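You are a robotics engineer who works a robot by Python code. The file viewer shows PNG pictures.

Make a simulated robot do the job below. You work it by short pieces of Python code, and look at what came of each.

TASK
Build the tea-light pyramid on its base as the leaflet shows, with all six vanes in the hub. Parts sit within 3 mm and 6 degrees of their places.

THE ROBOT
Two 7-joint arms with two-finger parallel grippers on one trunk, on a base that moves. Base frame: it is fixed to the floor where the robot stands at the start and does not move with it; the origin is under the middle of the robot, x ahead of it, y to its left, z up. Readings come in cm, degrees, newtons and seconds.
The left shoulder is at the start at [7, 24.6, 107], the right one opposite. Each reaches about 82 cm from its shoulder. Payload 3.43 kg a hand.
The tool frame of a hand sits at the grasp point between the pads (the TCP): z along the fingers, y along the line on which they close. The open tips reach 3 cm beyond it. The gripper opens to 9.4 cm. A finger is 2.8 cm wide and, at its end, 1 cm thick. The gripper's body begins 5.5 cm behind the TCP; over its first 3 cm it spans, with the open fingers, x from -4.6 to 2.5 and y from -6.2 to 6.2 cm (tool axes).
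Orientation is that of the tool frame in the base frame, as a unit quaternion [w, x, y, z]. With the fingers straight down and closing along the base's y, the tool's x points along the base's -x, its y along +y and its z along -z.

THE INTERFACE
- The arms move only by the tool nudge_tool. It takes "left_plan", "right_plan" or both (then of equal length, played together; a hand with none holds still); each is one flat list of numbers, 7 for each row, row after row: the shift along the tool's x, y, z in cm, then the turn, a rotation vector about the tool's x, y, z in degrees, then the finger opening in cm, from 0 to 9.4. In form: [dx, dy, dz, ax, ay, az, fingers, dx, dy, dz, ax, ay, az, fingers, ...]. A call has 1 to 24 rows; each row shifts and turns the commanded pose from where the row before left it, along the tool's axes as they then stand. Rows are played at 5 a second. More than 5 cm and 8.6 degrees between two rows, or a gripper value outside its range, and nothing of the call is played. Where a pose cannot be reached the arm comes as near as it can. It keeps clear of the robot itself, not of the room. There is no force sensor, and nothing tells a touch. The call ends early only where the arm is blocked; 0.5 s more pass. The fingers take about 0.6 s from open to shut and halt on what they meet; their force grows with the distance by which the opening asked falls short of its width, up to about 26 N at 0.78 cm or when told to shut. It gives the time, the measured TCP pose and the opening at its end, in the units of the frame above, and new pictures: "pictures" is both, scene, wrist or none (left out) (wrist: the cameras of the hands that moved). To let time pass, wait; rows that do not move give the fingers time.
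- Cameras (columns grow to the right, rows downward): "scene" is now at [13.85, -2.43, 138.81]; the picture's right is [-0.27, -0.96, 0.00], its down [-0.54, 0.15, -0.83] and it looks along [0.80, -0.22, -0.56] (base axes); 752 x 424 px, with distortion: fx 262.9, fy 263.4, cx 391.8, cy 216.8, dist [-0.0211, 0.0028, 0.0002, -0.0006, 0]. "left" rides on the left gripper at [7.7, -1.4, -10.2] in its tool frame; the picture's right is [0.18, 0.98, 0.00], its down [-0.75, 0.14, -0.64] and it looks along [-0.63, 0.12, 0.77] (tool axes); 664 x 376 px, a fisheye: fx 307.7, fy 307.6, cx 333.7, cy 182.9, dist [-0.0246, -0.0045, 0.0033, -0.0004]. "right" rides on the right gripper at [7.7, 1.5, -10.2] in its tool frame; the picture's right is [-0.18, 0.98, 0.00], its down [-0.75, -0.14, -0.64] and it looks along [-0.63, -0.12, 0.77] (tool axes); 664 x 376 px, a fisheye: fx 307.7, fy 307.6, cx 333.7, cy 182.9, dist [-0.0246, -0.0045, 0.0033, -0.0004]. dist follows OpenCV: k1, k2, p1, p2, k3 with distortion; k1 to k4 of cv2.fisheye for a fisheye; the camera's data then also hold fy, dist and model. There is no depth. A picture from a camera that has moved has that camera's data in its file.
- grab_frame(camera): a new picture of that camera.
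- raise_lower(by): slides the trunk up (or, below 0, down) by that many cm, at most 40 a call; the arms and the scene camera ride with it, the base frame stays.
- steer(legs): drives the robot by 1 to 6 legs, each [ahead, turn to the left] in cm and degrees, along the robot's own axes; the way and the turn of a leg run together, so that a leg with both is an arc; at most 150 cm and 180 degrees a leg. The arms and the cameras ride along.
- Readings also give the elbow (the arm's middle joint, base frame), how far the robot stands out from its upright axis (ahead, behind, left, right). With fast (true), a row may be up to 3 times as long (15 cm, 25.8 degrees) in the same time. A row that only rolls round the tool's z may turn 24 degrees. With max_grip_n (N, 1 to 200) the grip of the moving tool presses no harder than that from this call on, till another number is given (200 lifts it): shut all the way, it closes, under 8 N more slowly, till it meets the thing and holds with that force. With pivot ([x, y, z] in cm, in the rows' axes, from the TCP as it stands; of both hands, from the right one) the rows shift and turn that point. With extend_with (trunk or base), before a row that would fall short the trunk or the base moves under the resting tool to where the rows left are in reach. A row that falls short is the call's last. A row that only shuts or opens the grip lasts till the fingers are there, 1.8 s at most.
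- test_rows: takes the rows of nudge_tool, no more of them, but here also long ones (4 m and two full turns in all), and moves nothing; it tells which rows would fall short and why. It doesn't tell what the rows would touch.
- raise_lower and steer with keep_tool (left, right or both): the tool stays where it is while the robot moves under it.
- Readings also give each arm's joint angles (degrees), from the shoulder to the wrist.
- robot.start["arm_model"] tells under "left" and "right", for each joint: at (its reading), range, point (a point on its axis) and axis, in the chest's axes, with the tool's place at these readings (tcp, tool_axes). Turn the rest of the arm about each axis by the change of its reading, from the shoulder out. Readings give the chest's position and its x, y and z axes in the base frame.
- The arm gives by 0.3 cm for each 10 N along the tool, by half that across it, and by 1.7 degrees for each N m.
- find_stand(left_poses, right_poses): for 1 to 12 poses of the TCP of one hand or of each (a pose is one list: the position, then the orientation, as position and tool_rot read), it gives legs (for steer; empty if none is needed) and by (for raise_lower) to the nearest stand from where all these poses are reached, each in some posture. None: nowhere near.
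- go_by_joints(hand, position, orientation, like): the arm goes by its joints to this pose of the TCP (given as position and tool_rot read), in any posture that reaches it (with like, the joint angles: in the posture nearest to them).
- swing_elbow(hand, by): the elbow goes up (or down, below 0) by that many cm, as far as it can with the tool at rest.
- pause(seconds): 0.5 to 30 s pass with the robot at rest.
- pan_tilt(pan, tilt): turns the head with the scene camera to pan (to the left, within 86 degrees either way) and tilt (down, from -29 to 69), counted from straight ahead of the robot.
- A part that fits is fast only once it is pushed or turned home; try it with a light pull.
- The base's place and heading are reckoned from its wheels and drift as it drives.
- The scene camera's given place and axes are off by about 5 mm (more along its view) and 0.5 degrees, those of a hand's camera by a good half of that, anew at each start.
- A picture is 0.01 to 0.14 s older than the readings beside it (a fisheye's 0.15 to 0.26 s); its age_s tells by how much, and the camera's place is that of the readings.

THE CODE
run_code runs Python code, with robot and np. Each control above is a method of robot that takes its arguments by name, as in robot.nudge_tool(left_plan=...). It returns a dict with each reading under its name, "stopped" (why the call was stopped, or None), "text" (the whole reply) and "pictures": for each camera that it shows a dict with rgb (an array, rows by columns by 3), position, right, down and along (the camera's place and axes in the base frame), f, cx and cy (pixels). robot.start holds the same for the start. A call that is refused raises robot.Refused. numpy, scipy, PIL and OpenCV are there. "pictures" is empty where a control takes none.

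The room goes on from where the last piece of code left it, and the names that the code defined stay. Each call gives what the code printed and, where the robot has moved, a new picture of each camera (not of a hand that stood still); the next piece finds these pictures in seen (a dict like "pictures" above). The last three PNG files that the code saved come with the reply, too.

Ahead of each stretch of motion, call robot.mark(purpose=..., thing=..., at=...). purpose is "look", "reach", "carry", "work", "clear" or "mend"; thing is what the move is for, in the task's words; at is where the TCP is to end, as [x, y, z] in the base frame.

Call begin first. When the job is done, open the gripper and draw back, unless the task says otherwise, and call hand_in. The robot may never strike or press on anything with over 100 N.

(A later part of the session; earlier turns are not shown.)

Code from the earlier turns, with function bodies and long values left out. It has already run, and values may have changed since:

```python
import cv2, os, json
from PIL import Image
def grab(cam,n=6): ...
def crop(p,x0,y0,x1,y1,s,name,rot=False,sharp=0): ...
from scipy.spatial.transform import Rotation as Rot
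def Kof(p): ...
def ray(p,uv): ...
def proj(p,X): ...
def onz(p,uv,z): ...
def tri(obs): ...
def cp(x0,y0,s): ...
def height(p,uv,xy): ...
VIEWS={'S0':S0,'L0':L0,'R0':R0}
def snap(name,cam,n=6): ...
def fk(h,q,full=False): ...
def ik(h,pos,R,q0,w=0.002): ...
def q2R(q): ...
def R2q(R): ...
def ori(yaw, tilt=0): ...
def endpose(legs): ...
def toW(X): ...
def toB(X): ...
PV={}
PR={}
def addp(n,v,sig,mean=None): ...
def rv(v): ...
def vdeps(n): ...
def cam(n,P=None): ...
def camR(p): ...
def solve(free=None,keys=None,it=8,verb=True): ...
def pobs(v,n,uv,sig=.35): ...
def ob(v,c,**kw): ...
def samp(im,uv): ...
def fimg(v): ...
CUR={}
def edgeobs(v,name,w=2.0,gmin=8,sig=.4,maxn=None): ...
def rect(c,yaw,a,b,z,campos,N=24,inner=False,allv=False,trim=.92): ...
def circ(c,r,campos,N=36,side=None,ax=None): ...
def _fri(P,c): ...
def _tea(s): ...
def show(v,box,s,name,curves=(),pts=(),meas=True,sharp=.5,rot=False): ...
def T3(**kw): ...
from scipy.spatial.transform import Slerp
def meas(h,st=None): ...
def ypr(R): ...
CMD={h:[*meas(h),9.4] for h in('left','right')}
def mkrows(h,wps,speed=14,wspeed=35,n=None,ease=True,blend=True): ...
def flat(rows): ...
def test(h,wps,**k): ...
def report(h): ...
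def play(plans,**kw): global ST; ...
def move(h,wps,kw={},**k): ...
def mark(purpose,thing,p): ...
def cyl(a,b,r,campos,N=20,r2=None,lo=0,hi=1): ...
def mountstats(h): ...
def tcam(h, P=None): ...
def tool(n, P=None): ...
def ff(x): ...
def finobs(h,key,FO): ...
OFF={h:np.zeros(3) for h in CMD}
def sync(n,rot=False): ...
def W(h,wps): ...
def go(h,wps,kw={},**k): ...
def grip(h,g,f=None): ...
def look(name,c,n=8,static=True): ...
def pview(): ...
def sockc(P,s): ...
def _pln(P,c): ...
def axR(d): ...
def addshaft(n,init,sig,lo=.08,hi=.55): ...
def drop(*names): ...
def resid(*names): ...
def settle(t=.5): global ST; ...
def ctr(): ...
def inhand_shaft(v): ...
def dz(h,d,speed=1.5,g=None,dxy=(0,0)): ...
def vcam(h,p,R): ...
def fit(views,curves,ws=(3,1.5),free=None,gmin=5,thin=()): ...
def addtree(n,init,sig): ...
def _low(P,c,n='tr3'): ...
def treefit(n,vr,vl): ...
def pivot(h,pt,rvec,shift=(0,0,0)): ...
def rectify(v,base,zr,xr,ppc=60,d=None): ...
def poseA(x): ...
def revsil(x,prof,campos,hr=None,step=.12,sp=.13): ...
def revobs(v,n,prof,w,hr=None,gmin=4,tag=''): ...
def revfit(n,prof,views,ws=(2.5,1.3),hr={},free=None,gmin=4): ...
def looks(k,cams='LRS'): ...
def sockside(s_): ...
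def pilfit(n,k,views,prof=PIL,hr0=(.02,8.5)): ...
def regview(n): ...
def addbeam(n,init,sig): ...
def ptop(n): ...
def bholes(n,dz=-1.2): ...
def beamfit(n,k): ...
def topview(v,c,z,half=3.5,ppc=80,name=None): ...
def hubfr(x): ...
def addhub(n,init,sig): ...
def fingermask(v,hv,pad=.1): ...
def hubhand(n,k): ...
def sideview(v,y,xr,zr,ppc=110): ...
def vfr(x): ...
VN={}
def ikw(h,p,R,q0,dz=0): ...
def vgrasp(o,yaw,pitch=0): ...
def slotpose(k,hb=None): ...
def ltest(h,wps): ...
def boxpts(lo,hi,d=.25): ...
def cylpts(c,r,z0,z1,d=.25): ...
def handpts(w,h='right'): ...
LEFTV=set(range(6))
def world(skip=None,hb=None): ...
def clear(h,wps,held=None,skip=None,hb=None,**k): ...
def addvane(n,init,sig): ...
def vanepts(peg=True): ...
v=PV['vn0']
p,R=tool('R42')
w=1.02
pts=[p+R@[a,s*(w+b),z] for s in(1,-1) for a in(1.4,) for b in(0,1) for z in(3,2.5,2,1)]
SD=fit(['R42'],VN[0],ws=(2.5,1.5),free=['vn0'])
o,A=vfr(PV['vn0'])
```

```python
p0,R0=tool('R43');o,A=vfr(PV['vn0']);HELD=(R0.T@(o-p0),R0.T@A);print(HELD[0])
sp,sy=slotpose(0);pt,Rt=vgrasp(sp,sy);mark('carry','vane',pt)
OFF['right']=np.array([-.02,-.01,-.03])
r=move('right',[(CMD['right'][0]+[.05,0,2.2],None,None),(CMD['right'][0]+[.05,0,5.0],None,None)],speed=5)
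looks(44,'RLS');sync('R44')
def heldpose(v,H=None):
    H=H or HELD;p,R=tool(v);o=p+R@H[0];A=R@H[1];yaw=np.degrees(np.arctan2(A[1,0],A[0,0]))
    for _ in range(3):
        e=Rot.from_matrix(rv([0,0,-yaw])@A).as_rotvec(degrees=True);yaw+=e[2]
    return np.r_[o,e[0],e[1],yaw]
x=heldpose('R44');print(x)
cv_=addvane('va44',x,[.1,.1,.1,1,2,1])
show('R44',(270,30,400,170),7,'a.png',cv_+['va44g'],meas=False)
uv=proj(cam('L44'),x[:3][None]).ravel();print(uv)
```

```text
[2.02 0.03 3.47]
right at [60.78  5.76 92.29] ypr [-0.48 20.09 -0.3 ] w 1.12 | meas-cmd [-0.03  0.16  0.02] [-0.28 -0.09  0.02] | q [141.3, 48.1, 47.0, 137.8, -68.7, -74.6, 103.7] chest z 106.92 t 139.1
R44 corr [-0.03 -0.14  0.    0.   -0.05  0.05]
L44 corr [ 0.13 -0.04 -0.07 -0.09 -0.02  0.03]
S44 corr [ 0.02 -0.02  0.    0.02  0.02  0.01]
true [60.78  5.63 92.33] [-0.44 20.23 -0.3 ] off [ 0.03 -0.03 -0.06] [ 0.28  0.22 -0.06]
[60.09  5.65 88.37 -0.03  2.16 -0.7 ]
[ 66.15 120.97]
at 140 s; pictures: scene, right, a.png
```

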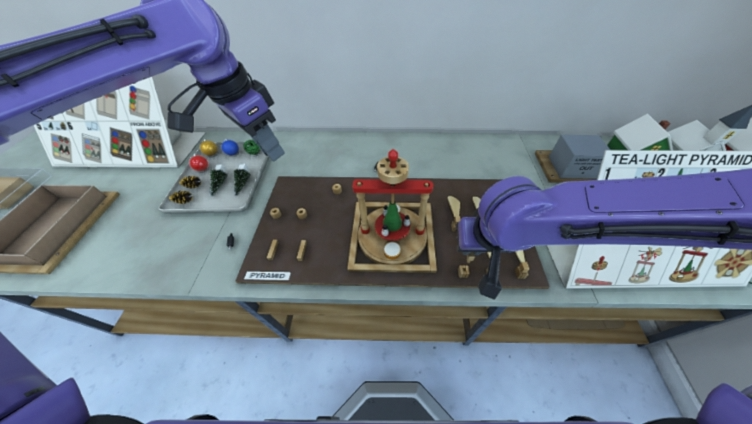

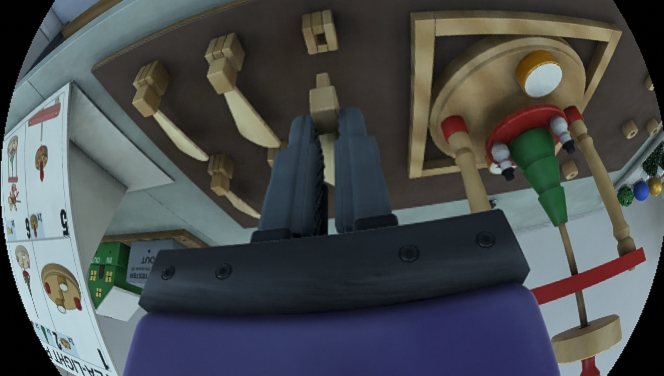

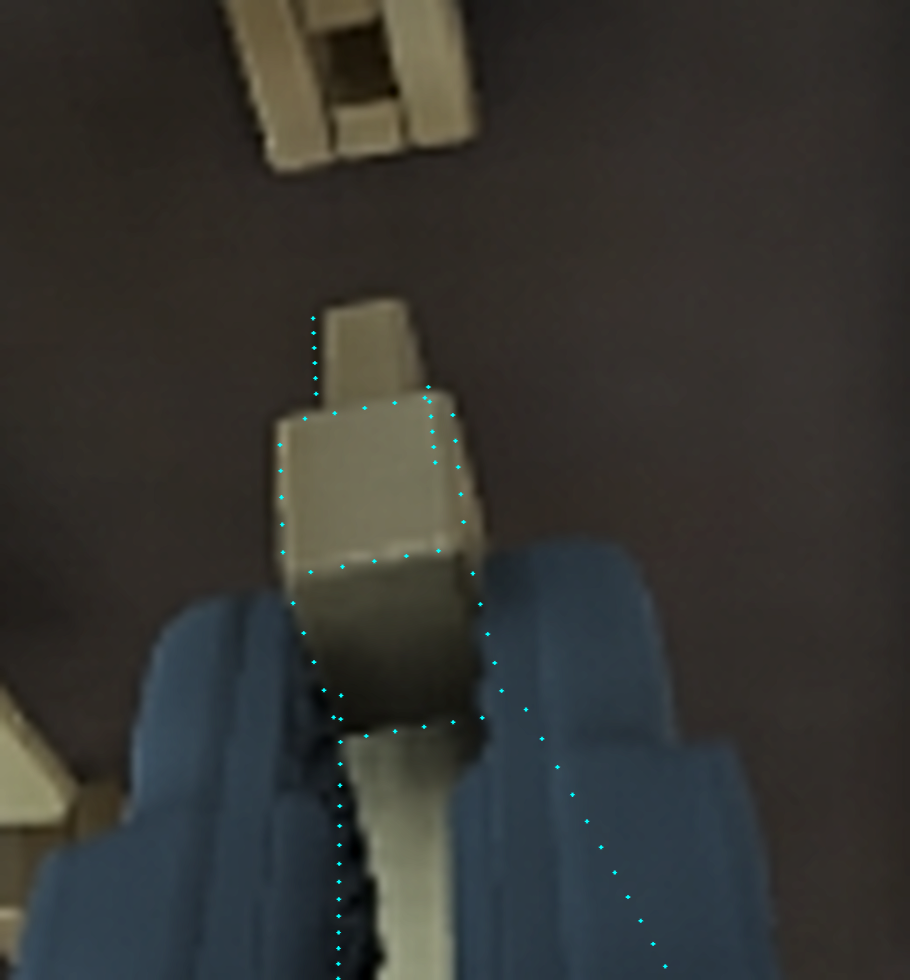

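```python
show('L44',(40,90,110,160),12,'a.png',cv_+['va44g'],meas=False)
show('R44',(290,0,350,60),14,'b.png')
show('R44',(300,65,350,115),16,'c.png')
```

```text
at 140 s; pictures: a.png, b.png, c.png
```

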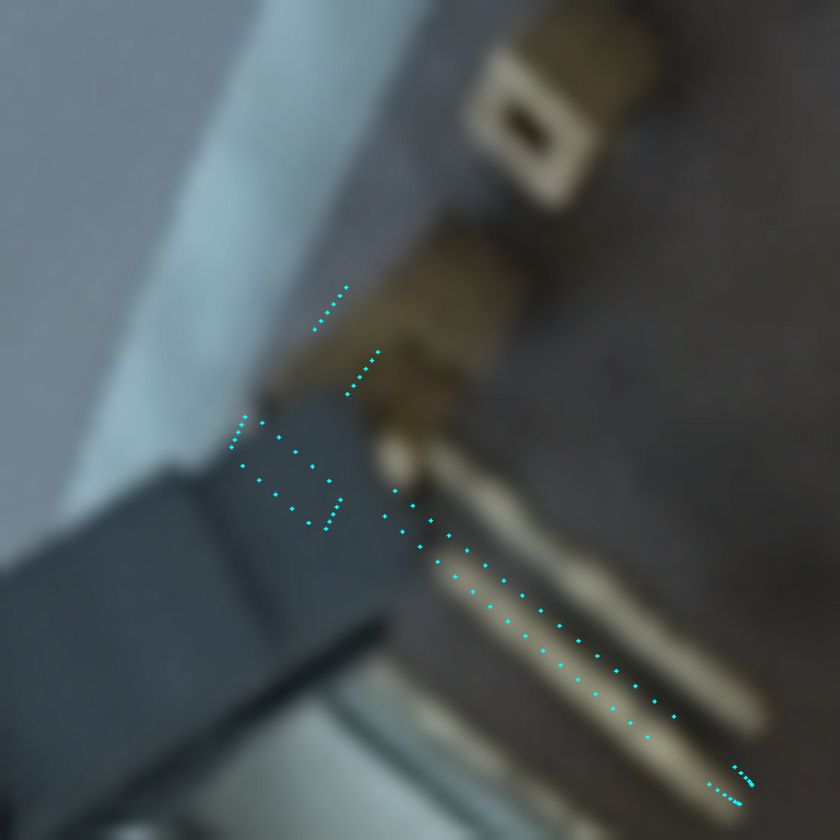

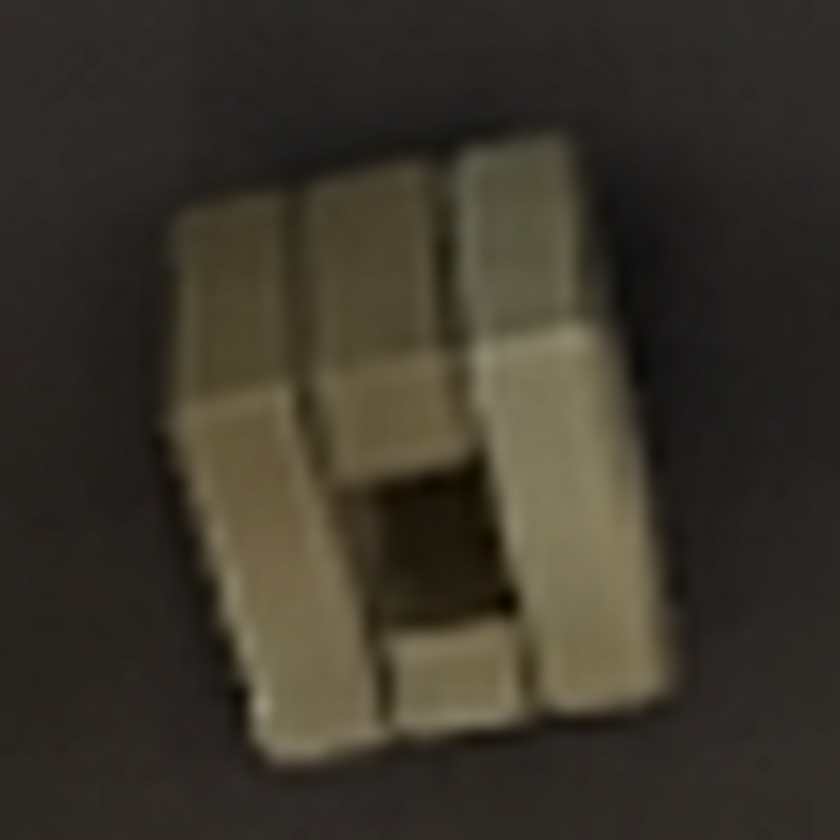

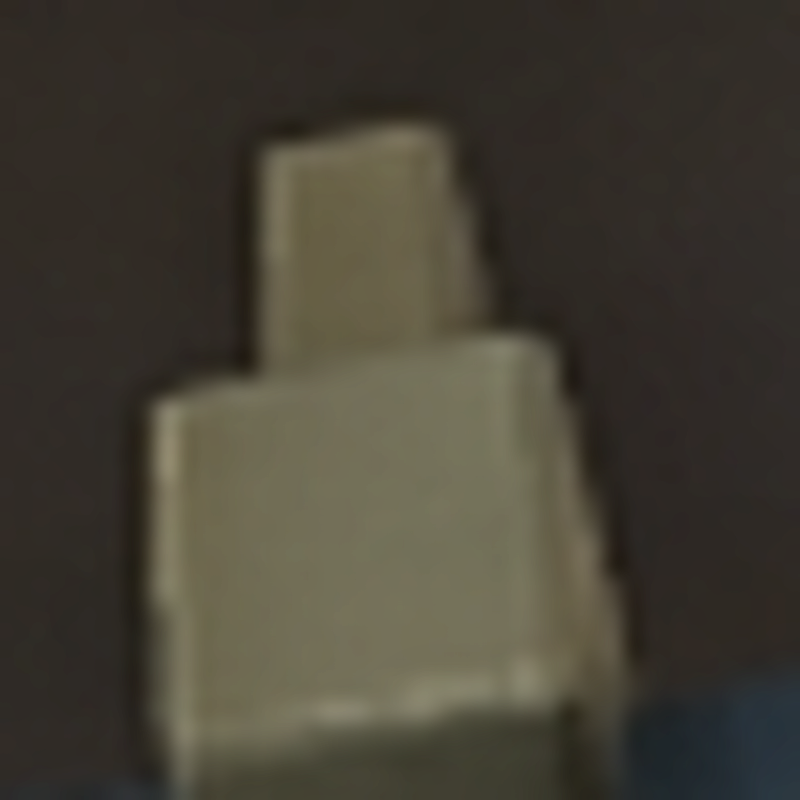

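```python
addp('hd0',[60.05,5.62,83.1,-.6],[.3,.3,.4,1]);addp('hds',[1.08,.95,.48,.35,1.6],[.2,.2,.1,.1,.5])
def rect(o,A,a,b,which,t=np.array([-.6,-.3,0,.3,.6])):
    L=[];T=[]
    for w_ in which:
        sg=1 if w_[0]=='+' else -1
        if w_[1]=='x': L+=[[sg*a,u*b,0] for u in t];T+=[[0,1,0]]*len(t)
        else: L+=[[u*a,sg*b,0] for u in t];T+=[[1,0,0]]*len(t)
    return np.array(L)@A.T+o,np.array(T,float)@A.T,np.ones(len(L),bool)
CUR['hdo']=(['hd0','hds'],lambda P,c:rect(P['hd0'][:3],rv([0,0,P['hd0'][3]]),P['hds'][0],P['hds'][1],['+x','-x','+y','-y']))
CUR['hdi']=(['hd0','hds'],lambda P,c:rect(P['hd0'][:3],rv([0,0,P['hd0'][3]]),P['hds'][2],P['hds'][3],['+x','-x','+y','-y'],np.array([-.5,0,.5])))
CUR['hdn']=(['hd0','hds'],lambda P,c:rect(P['hd0'][:3],rv([0,0,P['hd0'][3]]),P['hds'][0],P['hds'][1],['-x','-y'],np.array([-.85,-.7,-.55,.55,.7,.85])))
SD=fit(['R44','L44'],['hdo','hdi'],ws=(2.5,1.5),free=['hd0','hds'],gmin=4)
SD=fit(['R42','R43','R41'],['hdn'],ws=(2,1.5),free=['hd0','hds'],gmin=4)
SD=fit(['R44','L44'],['hdo','hdi'],ws=(1.5,),free=['hd0','hds'],gmin=4)
print(PV['hd0'],PV['hds'],SD)
a=show('R44',(290,0,350,60),12,None,['hdo','hdi']);b=show('L44',(70,80,110,120),18,None,['hdo','hdi']);c_=show('R42',(295,40,355,100),12,None,['hdn'])
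Image.fromarray(np.hstack([a,b,c_])).save('a.png')
```

```text
[60.15  5.62 83.16 -0.62] [1.02 0.93 0.43 0.34 1.6 ] {'hd0': array([0.02, 0.01, 0.02, 0.33]), 'hds': array([0.01, 0.01, 0.01, 0.01, 0.5 ])}
at 140 s; pictures: none, as the robot has not moved
```

View a.png

```text
The path a.png is not an absolute path, it should start with `/`. Maybe you meant /a.png?
```

```python
import os;print(os.getcwd())
Image.fromarray(np.hstack([a,b,c_])).save('d.png')
```

```text
/workdir/runs/start0
at 140 s; pictures: none, as the robot has not moved
```

```python
Image.fromarray(a).save('a.png');Image.fromarray(b).save('b.png');Image.fromarray(c_).save('c.png')
```

```text
at 140 s; pictures: a.png, b.png, c.png
```

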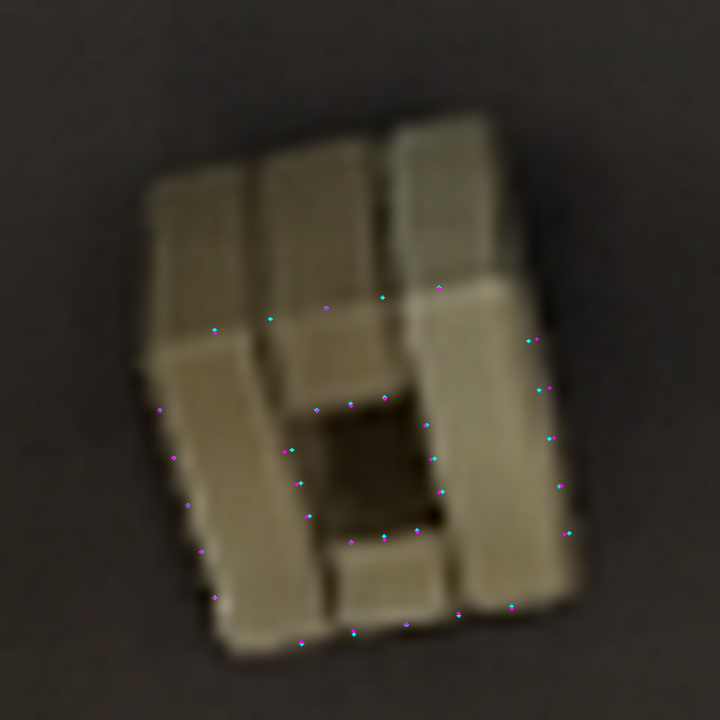

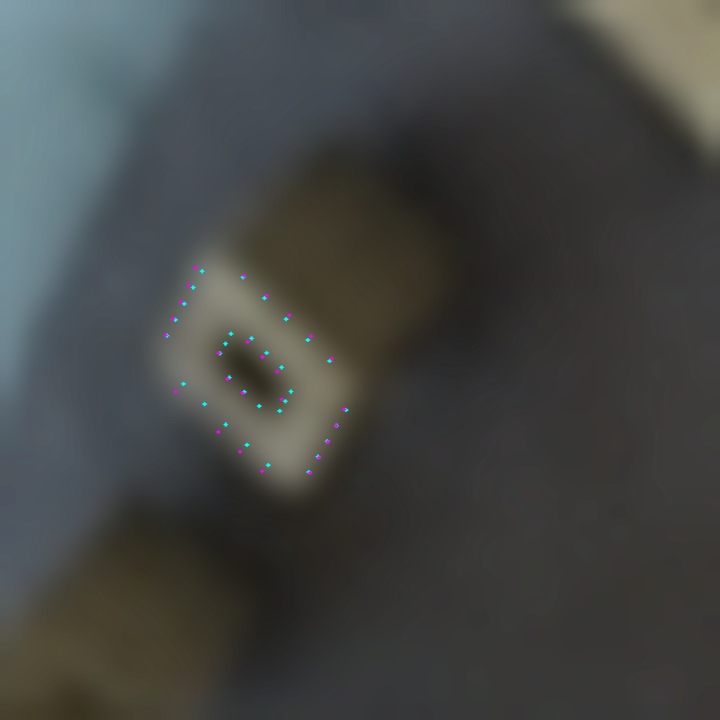

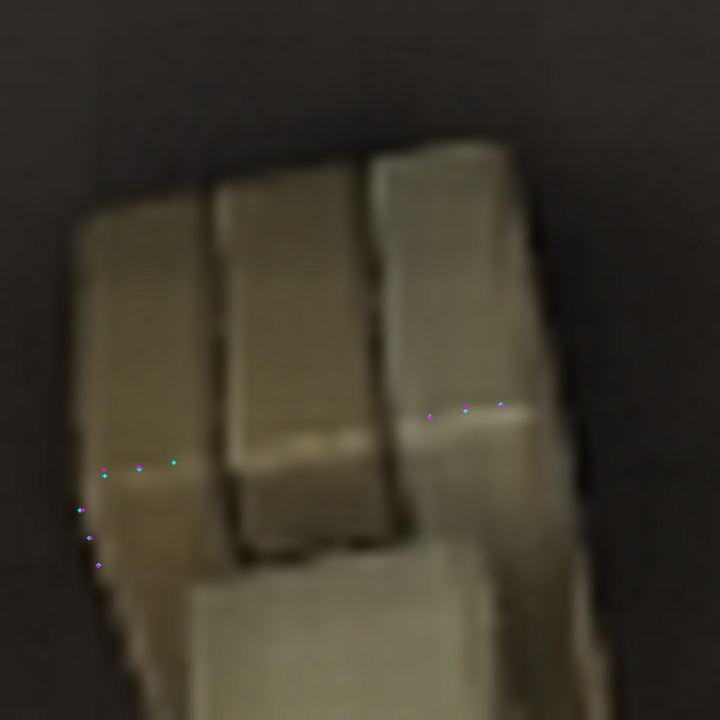

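```python
PV['vpeg']=np.array([.4,.3,1.5,.10]);PR['vpeg']=(PV['vpeg'].copy(),np.array([.005,.05,.5,.005]))
_av2=addvane
def addvane(n,init,sig):
    o_=_av2(n,init,sig)
    def peg(P,c):
        o,A=vfr(P[n]);s=P['vpeg'];cl=A.T@(c-o);cs=np.array([[a*s[0]+s[3],b*s[1]] for a in(1,-1) for b in(1,-1)]);v=-cl[:2];ang=(cs[:,0]*v[1]-cs[:,1]*v[0]);L=[];T=[];V=[]
        for k in(ang.argmax(),ang.argmin()):
            L+=[[*cs[k],-s[2]*u] for u in np.linspace(.25,.88,6)];T+=[[0,0,1]]*6
        t=np.array([-.55,-.2,.2,.55])
        sx=np.sign(cl[0]);sy=np.sign(cl[1])
        L+=[[s[3]+sx*s[0],s[1]*u,-s[2]] for u in t];T+=[[0,1,0]]*4
        L+=[[s[3]+u*s[0],sy*s[1],-s[2]] for u in t];T+=[[1,0,0]]*4
        L=np.array(L);T=np.array(T,float)
        # hidden by the root?
        d=cl-L;Q=L+d*((-L[:,2])/d[:,2])[:,None];r=P['vs'];hid=(Q[:,0]>r[0]-.1)&(Q[:,0]<r[1]+.1)&(np.abs(Q[:,1])<r[2]+.1)&(cl[2]>0)
        V=~hid;V[12:16]&=abs(cl[0])>.4*abs(cl[1]);V[16:]&=abs(cl[1])>.4*abs(cl[0])
        return L@A.T+o,T@A.T,V
    CUR[n+'g']=([n,'vpeg'],peg);return o_+[n+'g']
cv_=addvane('va44',x,[.1,.03,.1,.7,1,.5])
VIEWS['R44']['mask']=fingermask('R44','R44')
SD=fit(['R44'],cv_,ws=(2.5,1.5),free=['va44','vpeg']);print(PV['va44'],x,PV['vpeg'],SD)
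show('R44',(295,65,355,145),12,'a.png',cv_)
```

```text
[60.    5.65 88.43  0.37  3.38 -0.77] [60.09  5.65 88.37 -0.03  2.16 -0.7 ] [0.4  0.29 1.24 0.1 ] {'va44': array([0.05, 0.01, 0.05, 0.58, 0.54, 0.48]), 'vpeg': array([0.  , 0.02, 0.03, 0.  ])}
at 140 s; pictures: a.png
```

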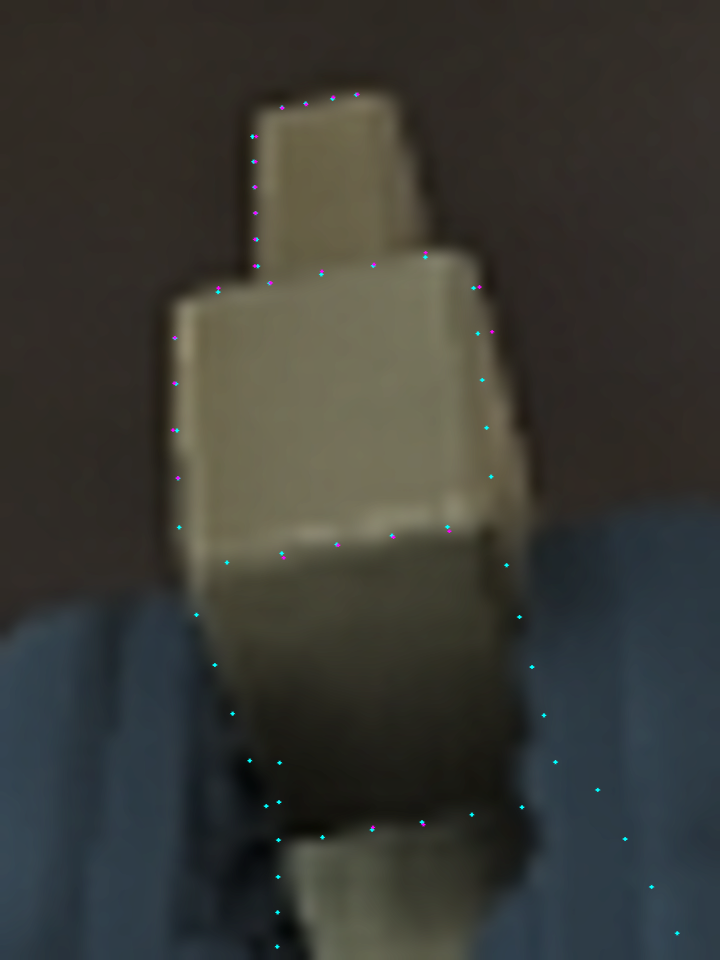

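```python
PV['vpeg']=np.array([.4,.3,1.2,.10]);PR['vpeg']=(PV['vpeg'].copy(),np.array([.005,.005,.02,.005]))
def vanepts(peg=True):
    o=[boxpts([-.5,-.6,0],[1.3,.6,1.41],.1)]+([boxpts([-.3,-.3,-1.2],[.5,.3,0],.15)] if peg else [])
    e=np.array([0,np.cos(.49),np.sin(.49)]);n=np.array([0,-np.sin(.49),np.cos(.49)])
    for x in np.arange(1.3,8.5,.15):
        c=min(.56+.241*(x-1.3),2.0)
        for u in np.linspace(-c,c,int(c/.1)+2): o+=[np.array([[x,0,.75]])+e*u+n*t for t in(-.15,.15)]
    return np.vstack(o)
VP=vanepts()
def tcpfor(o,A,H=None):
    H=H or HELD
    if np.isscalar(A): A=rv([0,0,A])
    R=A@H[1].T;return np.array(o,float)-R@H[0],R
def seat(k,hb,h=0):
    o,A=hubfr(hb);B=A@rv([0,0,60*k]);return o+B@[PV['hbs'][2]-PV['vpeg'][3],0,h],B
hb=PV['hb6'].copy();hb[3:5]=0
oh,Ah=seat(0,hb,1.8);print(oh)
wps=[(*tcpfor([61.5,7,99.5],4),None),(*tcpfor([66,14.5,108],16),None),(*tcpfor(oh+[-.3,-.8,3.6],28),None),(*tcpfor(oh,Ah),None)]
LEFTV.discard(0)
clear('right',W('right',wps),held=HELD,hb=hb);test('right',W('right',wps),speed=14)
```

```text
[ 71.79  22.38 105.71]
clearances: {'vane-finial': (0.25, 67), 'hand-finial': (1.09, 69), 'vane-hub': (0.6, 69), 'hand-hub': (2.47, 69), 'vane-frame': (2.82, 69)}
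15 rows, max 2.78 3.66
every row is in reach
at 140 s; pictures: scene
```

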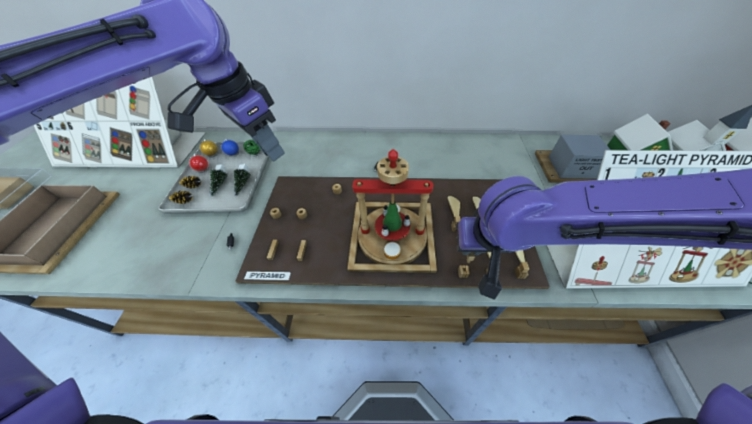

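```python
def spline(wps,p0,R0,n=6):
    """round the corners of a waypoint list (Chaikin), ends kept"""
    P=[np.array(p0,float)]+[np.array(w[0],float) for w in wps];Q=[R0]+[w[1] for w in wps];G=[CMD['right'][2]]
    for w in wps: G.append(G[-1] if w[2] is None else w[2])
    L=list(zip(P,Q,G))
    def mix(a,b,t): return (a[0]*(1-t)+b[0]*t,a[1]@rv(Rot.from_matrix(a[1].T@b[1]).as_rotvec(degrees=True)*t),a[2]*(1-t)+b[2]*t)
    for _ in range(2):
        M=[L[0]]
        for i in range(1,len(L)-1): M+=[mix(L[i],L[i-1],.25),mix(L[i],L[i+1],.25)]
        L=M+[L[-1]]
    return L[1:]
def cur(h='right'): return CMD[h][0]-OFF[h],CMD[h][1]
rad=Ah[:,0];tan=Ah[:,1]
wps=[(*tcpfor([61.5,7,99.5],4),None),(*tcpfor([66.5,14.5,109],17),None),(*tcpfor(oh+rad*.7-tan*.3+[0,0,4.8],Ah),None),(*tcpfor(oh+rad*.5+[0,0,1.5],Ah),None),(*tcpfor(oh+rad*.1,Ah),None)]
wps=spline(wps,*cur())
clear('right',W('right',wps),held=HELD,hb=hb)
rows,poses=mkrows('right',W('right',wps),speed=12);print(len(rows),np.linalg.norm(rows[:,:3],axis=1).round(1))
```

```text
clearances: {'vane-frame': (2.87, 69), 'vane-finial': (0.53, 69), 'hand-finial': (1.18, 69), 'vane-hub': (0.6, 69), 'hand-hub': (2.47, 69)}
18 [0.8 1.7 2.3 2.3 2.3 2.3 2.3 2.3 2.3 2.3 2.3 2.3 2.3 2.3 2.3 2.  1.7 0.8]
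at 140 s; pictures: none, as the robot has not moved
```

```python
def prows(h,wps,vmax=16,a0=25,a1=9,kdeg=.42):
    p0,R0,g0=CMD[h];Ps=[p0];Rs=[R0];Gs=[g0]
    for p,R,g in wps: Ps.append(np.array(p,float));Rs.append(R);Gs.append(Gs[-1] if g is None else g)
    S=[0]
    for i in range(1,len(Ps)): S.append(S[-1]+max(np.linalg.norm(Ps[i]-Ps[i-1]),kdeg*np.degrees(Rot.from_matrix(Rs[i-1].T@Rs[i]).magnitude()),1e-3))
    S=np.array(S);sl=Slerp(S,Rot.from_matrix(np.array(Rs)));Ps=np.array(Ps)
    s=np.linspace(0,S[-1],2001);m=(s[1:]+s[:-1])/2;v=np.minimum(vmax,np.minimum(np.sqrt(1+2*a0*m),np.sqrt(.5+2*a1*(S[-1]-m))));t=np.r_[0,np.cumsum(np.diff(s)/v)]
    N=max(1,int(np.ceil(t[-1]*5)));ss=np.minimum(np.interp(np.arange(1,N+1)/N*t[-1],t,s),S[-1])
    rows=[];p,R=p0,R0;poses=[]
    for u in ss:
        q=np.array([np.interp(u,S,Ps[:,k]) for k in range(3)]);Q=sl(u).as_matrix();g=float(np.interp(u,S,Gs))
        rows.append([*(R.T@(q-p)),*Rot.from_matrix(R.T@Q).as_rotvec(degrees=True),g]);p,R=q,Q;poses.append((p,R,g))
    return np.array(rows),poses
def flow(h,wps,kw={},**k): return play({h:prows(h,W(h,wps),**k)},**kw)
rows,poses=prows('right',W('right',wps));print(len(rows),np.linalg.norm(rows[:,:3],axis=1).round(1),rows[:,6].max())
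r=flow('right',wps)
looks(45,'RLS');sync('R45')
x=heldpose('R45');print(x)
cv_=addvane('va45',x,[.05,.03,.05,.7,1,.5]);ch=addhub('hb45',PV['hb6'],[.1,.1,.05,1.5,1.5,10])
show('R45',(260,30,400,170),7,'a.png',cv_+ch,meas=False)
show('L45',(40,170,150,290),8,'b.png',cv_+ch,meas=False)
show('S45',(360,120,430,190),12,'c.png',cv_+ch,meas=False)
```

```text
18 [0.7 1.6 2.5 3.1 3.1 3.1 3.1 3.1 3.1 2.9 2.6 2.3 1.9 1.4 1.3 1.  0.6 0.3] 0.0
right at [ 72.32  22.59 109.62] ypr [30.11 22.22 -0.59] w 1.12 | meas-cmd [-0.06 -0.06 -0.01] [-0.33  0.    0.05] | q [132.9, 18.6, 71.5, 88.8, -38.6, -84.6, 60.5] chest z 106.93 t 143.7
Traceback (most recent call last):
  File "code44", line 11, in looks
    for c_ in cams: look(c_+str(k),{'L':'left','R':'right','S':'scene'}[c_],8 if c_!='S' else 4)
                    ~~~~^^^^^^^^^^^^^^^^^^^^^^^^^^^^^^^^^^^^^^^^^^^^^^^^^^^^^^^^^^^^^^^^^^^^^^^^
  File "code18", line 15, in look
    for s_ in STATIC: edgeobs(name,s_,w)
                      ~~~~~~~^^^^^^^^^^^
  File "code11", line 11, in edgeobs
    deps,fun=CUR[name];c=cam(v);X,T,ok=fun(PV,c['position'])
                                       ~~~^^^^^^^^^^^^^^^^^^
  File "code11", line 50, in <lambda>
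    CUR['mat']=(['mat'],lambda P,c:rect(P['mat'][:2],*P['mat'][2:],c,N=40,trim=.97))
                                   ~~~~^^^^^^^^^^^^^^^^^^^^^^^^^^^^^^^^^^^^^^^^^^^^
TypeError: rect() got an unexpected keyword argument 'N'
at 144 s; pictures: scene, right
```

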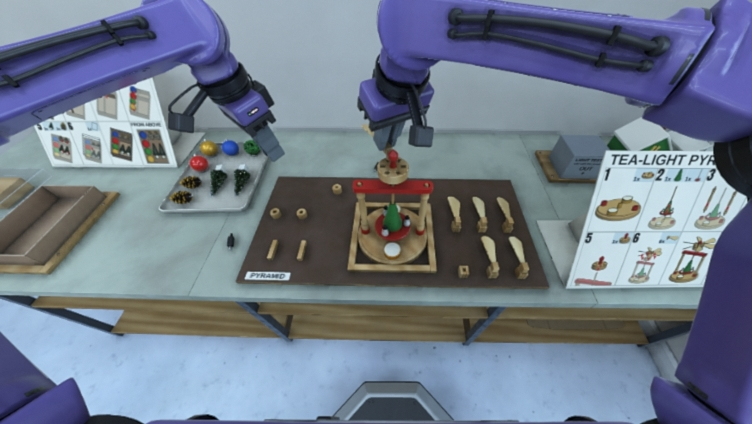

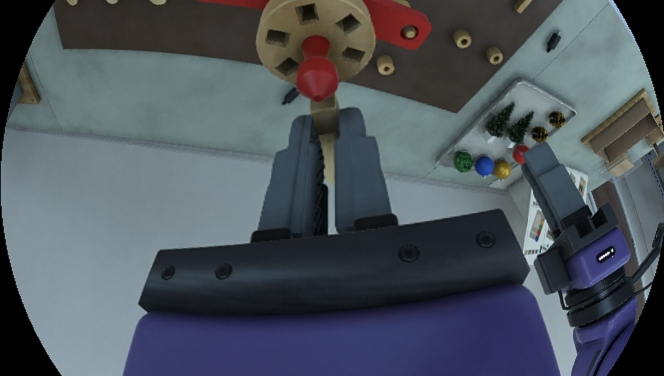

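```python
import linecache,re
rect2=rect
src=''.join(linecache.getlines('code11'))
i=src.find('def rect');j=re.search(r'\n\S',src[i+5:]).start()+i+5
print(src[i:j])
allsrc={k:''.join(linecache.getlines('code%d'%k)) for k in range(1,70)}
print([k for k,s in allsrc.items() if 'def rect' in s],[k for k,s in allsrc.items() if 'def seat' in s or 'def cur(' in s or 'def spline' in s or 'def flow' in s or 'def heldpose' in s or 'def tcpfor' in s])
```

```text
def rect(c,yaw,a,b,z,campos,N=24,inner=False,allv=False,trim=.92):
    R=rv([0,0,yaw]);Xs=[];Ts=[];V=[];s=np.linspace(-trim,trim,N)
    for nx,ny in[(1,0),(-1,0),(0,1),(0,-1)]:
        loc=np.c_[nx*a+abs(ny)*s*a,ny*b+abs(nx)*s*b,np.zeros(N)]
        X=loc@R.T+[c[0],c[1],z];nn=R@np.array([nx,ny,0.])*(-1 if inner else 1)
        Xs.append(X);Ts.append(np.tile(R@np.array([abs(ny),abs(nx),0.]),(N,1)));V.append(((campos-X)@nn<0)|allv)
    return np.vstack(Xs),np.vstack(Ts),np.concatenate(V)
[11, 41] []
at 144 s; pictures: none, as the robot has not moved
```

```python
s=allsrc[41];i=s.find('def rect');print(repr(s[i-30:i+300]))
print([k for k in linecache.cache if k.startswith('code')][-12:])
allsrc={int(k[4:]):''.join(linecache.getlines(k)) for k in list(linecache.cache) if re.fullmatch(r'code\d+',k)}
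for nm in ['rect','seat','cur','spline','flow','heldpose','tcpfor','prows']:
    print(nm,[k for k,s in allsrc.items() if re.search(r'(^|\n)def '+nm+r'\(',s)])
```

```text
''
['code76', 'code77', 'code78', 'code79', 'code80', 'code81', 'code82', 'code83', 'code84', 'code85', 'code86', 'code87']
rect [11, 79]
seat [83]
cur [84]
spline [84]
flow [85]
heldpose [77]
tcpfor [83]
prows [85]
at 144 s; pictures: none, as the robot has not moved
```

```python
exec(src[src.find('def rect'):src.find('def rect')+len(src[i:j])] if False else re.search(r'def rect\(.*?(?=\n\S)',src,re.S).group(0))
drop('hdo','hdi','hdn')
for c_ in 'RLS': look(c_+'45',{'L':'left','R':'right','S':'scene'}[c_],8 if c_!='S' else 4)
sync('R45')
x=heldpose('R45');print(x)
cv_=addvane('va45',x,[.05,.03,.05,.7,1,.5]);ch=addhub('hb45',PV['hb6'],[.1,.1,.05,1.5,1.5,10])
show('R45',(245,0,395,150),7,'a.png',cv_+ch,meas=False)
show('L45',(40,170,160,300),8,'b.png',cv_+ch,meas=False)
show('S45',(355,120,425,190),12,'c.png',cv_+ch,meas=False)
```

```text
R45 corr [-0.07  0.06 -0.01  0.1  -0.    0.01]
L45 corr [ 0.14 -0.04 -0.08 -0.05 -0.07  0.05]
S45 corr [-0.01  0.   -0.    0.   -0.01 -0.  ]
true [ 72.26  22.66 109.65] [30.06 22.32 -0.57] off [ 0.12 -0.01 -0.02] [ 0.27  0.07 -0.01]
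[ 71.8   22.38 105.67  -0.27   0.07  29.7 ]
at 144 s; pictures: a.png, b.png, c.png
```

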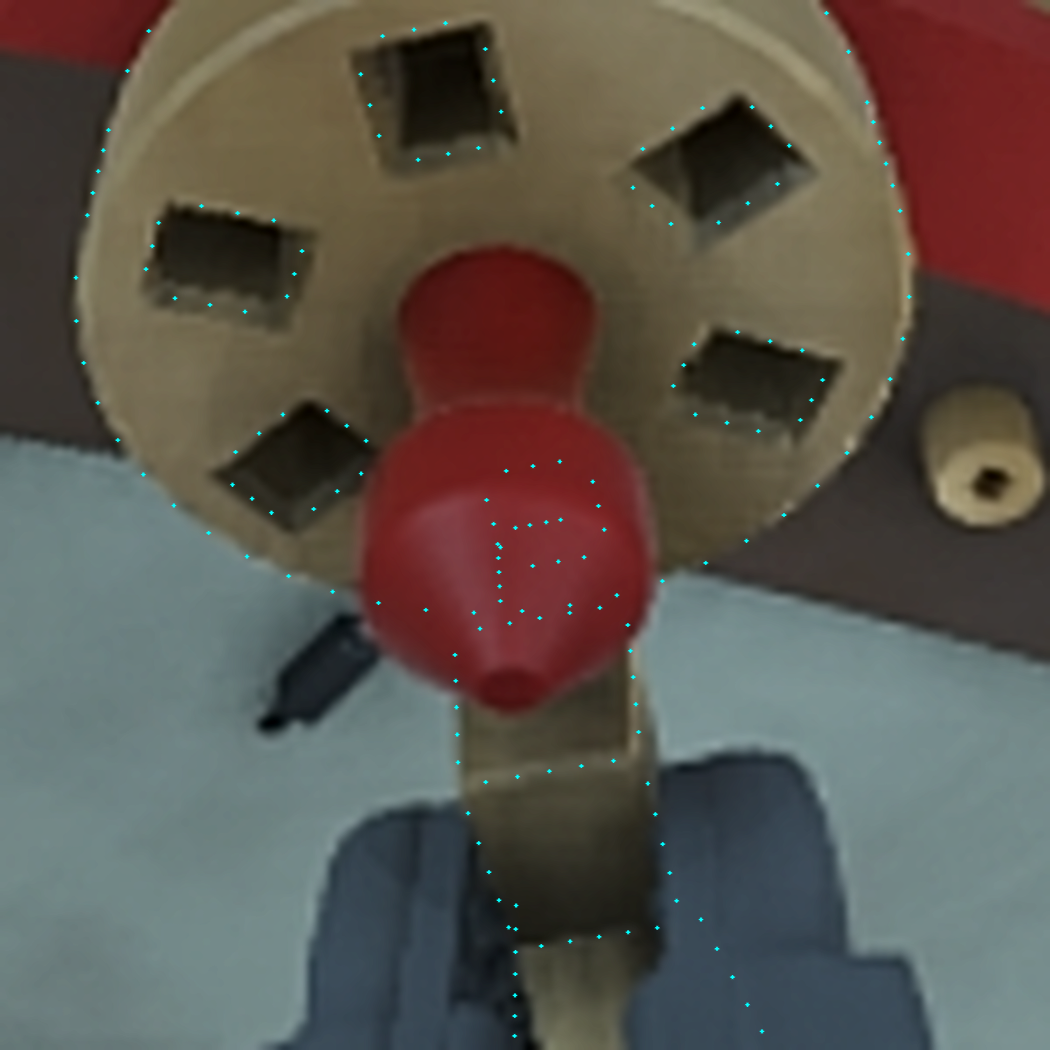

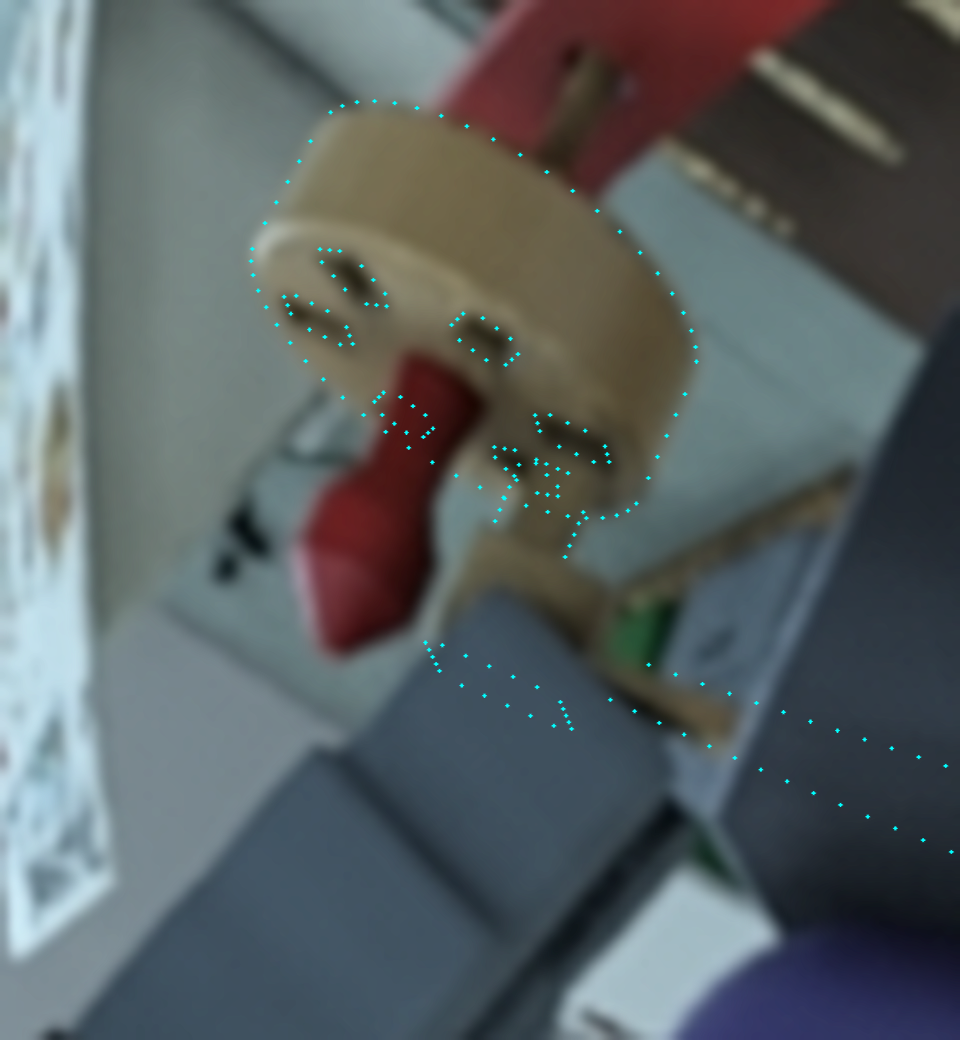

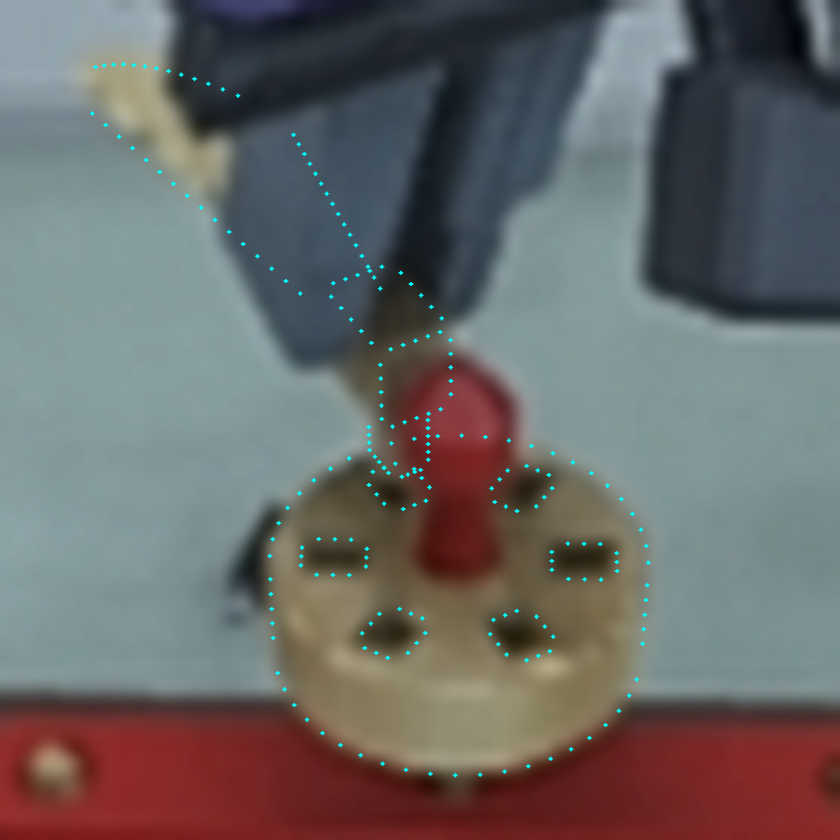

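```python
addp('slt',[1.9,.43,.33,.14,.16],[.05,.03,.03,.08,.1])
_ah=addhub
def addhub(n,init,sig):
    o_=_ah(n,init,sig)
    def slot(k,mouth):
        def f(P,c):
            o,A=hubfr(P[n]);s=P['slt'];Z=A@rv([0,0,60*k]);cl=Z.T@(c-o)-[s[0],0,0];t=np.array([-.6,-.2,.2,.6]);L=[];T=[];V=[]
            for ax in(0,1):
                for sg in(1,-1):
                    facing=-sg*cl[ax]/cl[2]   # >0: wall faces the camera
                    hid=(-facing)>s[3]/s[4]*.8
                    top=mouth or hid
                    for u in t:
                        q=[0,0,0 if top else -s[4]];q[ax]=sg*(s[1+ax]+(s[3] if top else 0));q[1-ax]=u*s[2-ax];q[0]+=s[0];L.append(q);T.append([ax,1-ax,0])
                        V.append((facing>.15) if mouth else (hid or facing>-.15))
            return np.array(L)@Z.T+o,np.array(T,float)@Z.T,np.array(V)
        return f
    for k in range(6): CUR[n+'_%d'%k]=([n,'slt'],slot(k,False));CUR[n+'m%d'%k]=([n,'slt'],slot(k,True))
    return o_
def finmask(v,hb):
    o,A=hubfr(hb);out=[]
    for r_,z0,z1 in((.68,0,1.8),(.92,1.7,2.9),(.5,2.9,3.8)):
        X=np.array([[r_*np.cos(a),r_*np.sin(a),z] for a in np.arange(0,6.28,.3) for z in(z0,z1)])@A.T+o
        out.append(cv2.convexHull(proj(cam(v),X).astype(np.float32))[:,0])
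    return out
ch=addhub('hb45',PV['hb6'],[.1,.1,.03,1,1,10]);mo=['hb45m%d'%k for k in range(6)]
VIEWS['R45']['mask']=fingermask('R45','R45')+finmask('R45',PV['hb6'])
for v in('L45','S45'): VIEWS[v]['mask']=fingermask(v,'R45')+finmask(v,PV['hb6'])
SD=fit(['L45','S45'],ch[:3],ws=(1.5,),free=['hb45'])
SD=fit(['R45'],ch,ws=(2,1.2),free=['hb45','slt'],gmin=4)
SD=fit(['R45'],ch+mo,ws=(1,1),free=['hb45','slt'],gmin=3)
print(PV['hb45'],PV['slt'],SD)
show('R45',(250,0,385,100),8,'a.png',ch+mo)
```

```text
[ 70.2   21.5  103.94   0.18   0.35  23.01] [1.91 0.42 0.34 0.16 0.11] {'hb45': array([0.01, 0.01, 0.01, 0.32, 0.34, 0.37]), 'slt': array([0.01, 0.02, 0.02, 0.02, 0.04])}
at 144 s; pictures: a.png
```

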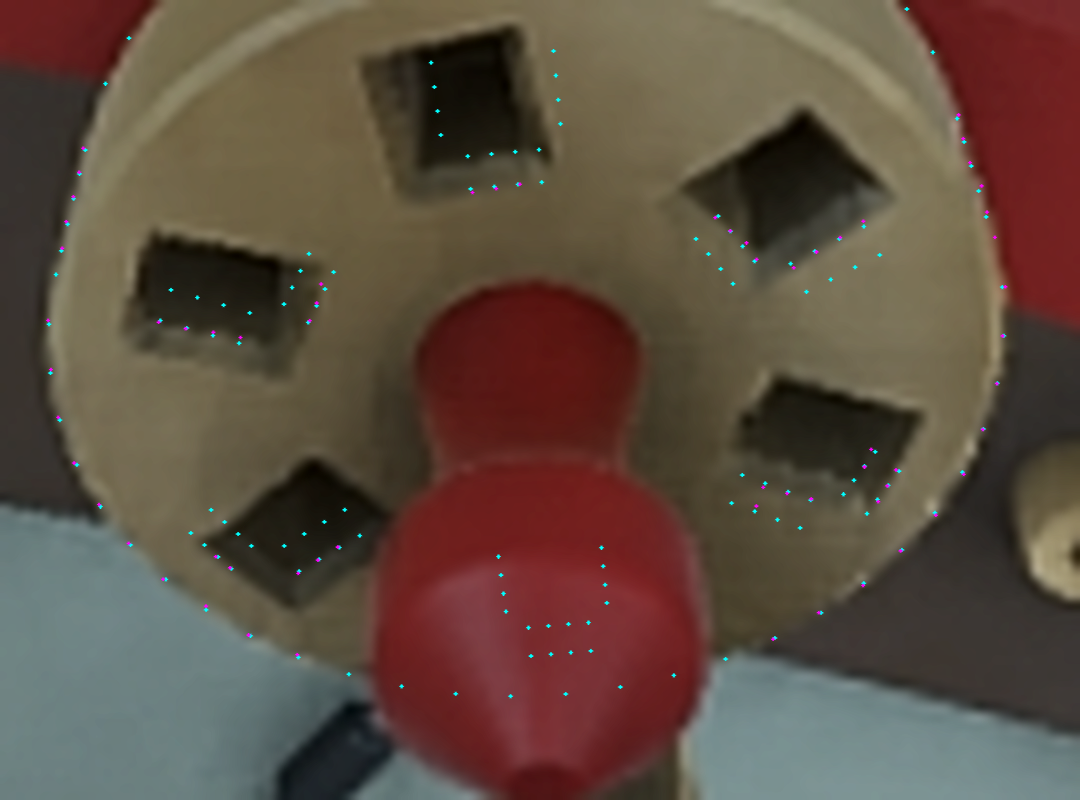

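```python
drop(*ch,*mo)
def addhub(n,init,sig):
    o_=_ah(n,init,sig)
    def slot(k,mouth):
        def f(P,c):
            o,A=hubfr(P[n]);s=P['slt'];Z=A@rv([0,0,60*k]);cl=Z.T@(c-o)-[s[0],0,0];t=np.array([-.6,-.2,.2,.6]);L=[];T=[];V=[]
            for ax in(0,1):
                for sg in(1,-1):
                    facing=-sg*cl[ax]/cl[2]   # >0: wall faces the camera
                    hid=facing<-.3
                    top=mouth or hid
                    for u in t:
                        q=[0,0,0 if top else -s[4]];q[ax]=sg*(s[1+ax]+(s[3] if top else 0));q[1-ax]=u*s[2-ax];q[0]+=s[0];L.append(q);T.append([ax,1-ax,0])
                        V.append((facing>.1) if mouth else (hid or facing>.1))
            return np.array(L)@Z.T+o,np.array(T,float)@Z.T,np.array(V)
        return f
    for k in range(6): CUR[n+'_%d'%k]=([n,'slt'],slot(k,False));CUR[n+'m%d'%k]=([n,'slt'],slot(k,True))
    return o_
addp('slt',[1.9,.43,.33,.14,.2],[.05,.03,.03,.08,.1])
ch=addhub('hb45',[70.2,21.5,103.92,0,0,29.7],[.1,.1,.03,1,1,10])
SD=fit(['L45','S45'],ch[:3],ws=(1.5,),free=[]) if False else None
for v in('L45','S45'):
    for c_ in ch[:3]: edgeobs(v,c_,1.5)
SD=fit(['R45'],ch,ws=(1.8,1.2),free=['hb45','slt'],gmin=4)
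SD=fit(['R45'],ch+mo,ws=(1,1),free=['hb45','slt'],gmin=3)
print(PV['hb45'],PV['slt'],SD)
show('R45',(250,0,385,100),8,'a.png',ch+mo)
```

```text
[ 70.2   21.5  103.95  -0.23   0.56  29.53] [1.91 0.42 0.32 0.07 0.11] {'hb45': array([0.01, 0.01, 0.01, 0.24, 0.31, 0.18]), 'slt': array([0.01, 0.01, 0.01, 0.02, 0.03])}
at 144 s; pictures: a.png
```

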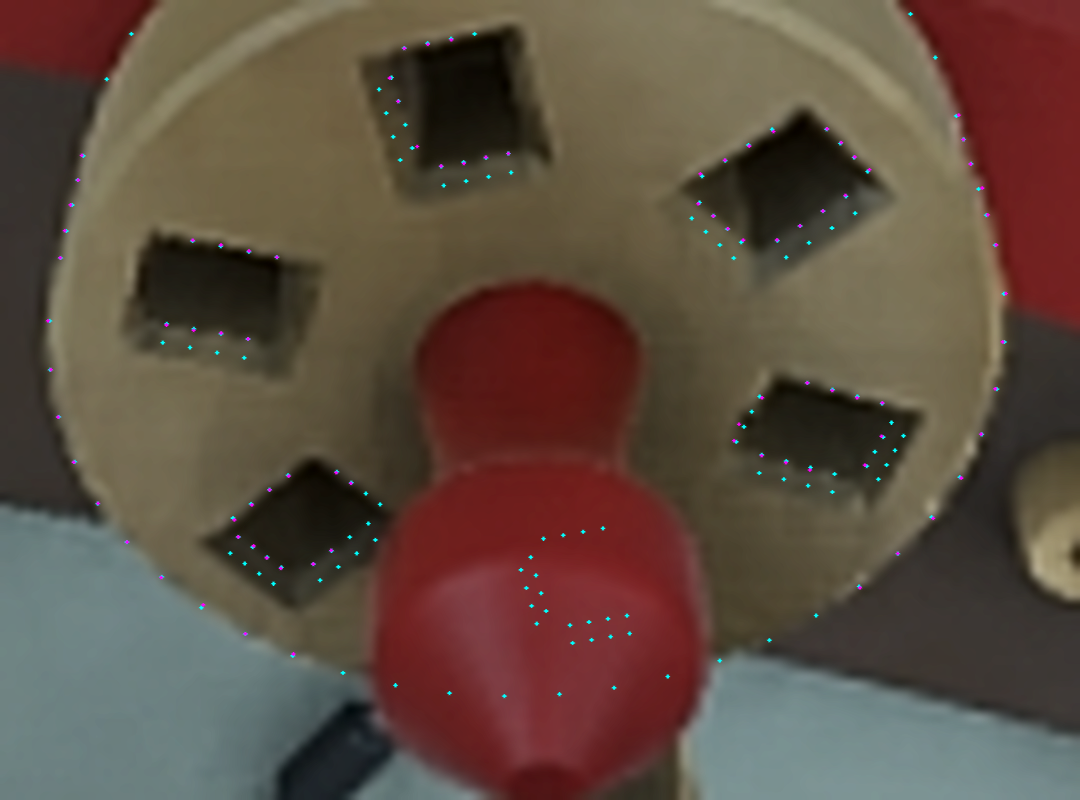

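```python
PV['slt']=np.array([1.9,.43,.33,.13,.2]);PV['hb45'][2]=103.97
for c_ in mo: print(edgeobs('R45',c_,1.3,gmin=2.5),end=' ')
SD=solve(free=['hb45','slt'],verb=False)
SD=fit(['R45'],ch+mo,ws=(1.2,1),free=['hb45','slt'],gmin=2.5)
print(PV['hb45'],PV['slt'],SD)
show('R45',(250,0,385,100),8,'a.png',ch+mo)
def pegoff(x,hb,k):
    o,A=vfr(x);oh,B=hubfr(hb);B=B@rv([0,0,60*k]);tip=o+A@[PV['vpeg'][3],0,-PV['vpeg'][2]]
    d=B.T@(tip-oh)-[PV['slt'][0],0,0];e=Rot.from_matrix(B.T@A).as_rotvec(degrees=True);print('peg tip rel slot (rad,tan,z)',d.round(3),'rot',e.round(2));return d,e,B
pegoff(x,PV['hb45'],0)
```

```text
0 8 5 8 4 5 [ 70.26  21.51 103.94  -0.19   1.08  29.62] [1.92 0.41 0.32 0.13 0.16] {'hb45': array([0.01, 0.  , 0.01, 0.2 , 0.25, 0.14]), 'slt': array([0.01, 0.01, 0.01, 0.01, 0.02])}
peg tip rel slot (rad,tan,z) [-0.07 -0.01  0.56] rot [-0.64 -0.97  0.08]
at 144 s; pictures: a.png
```

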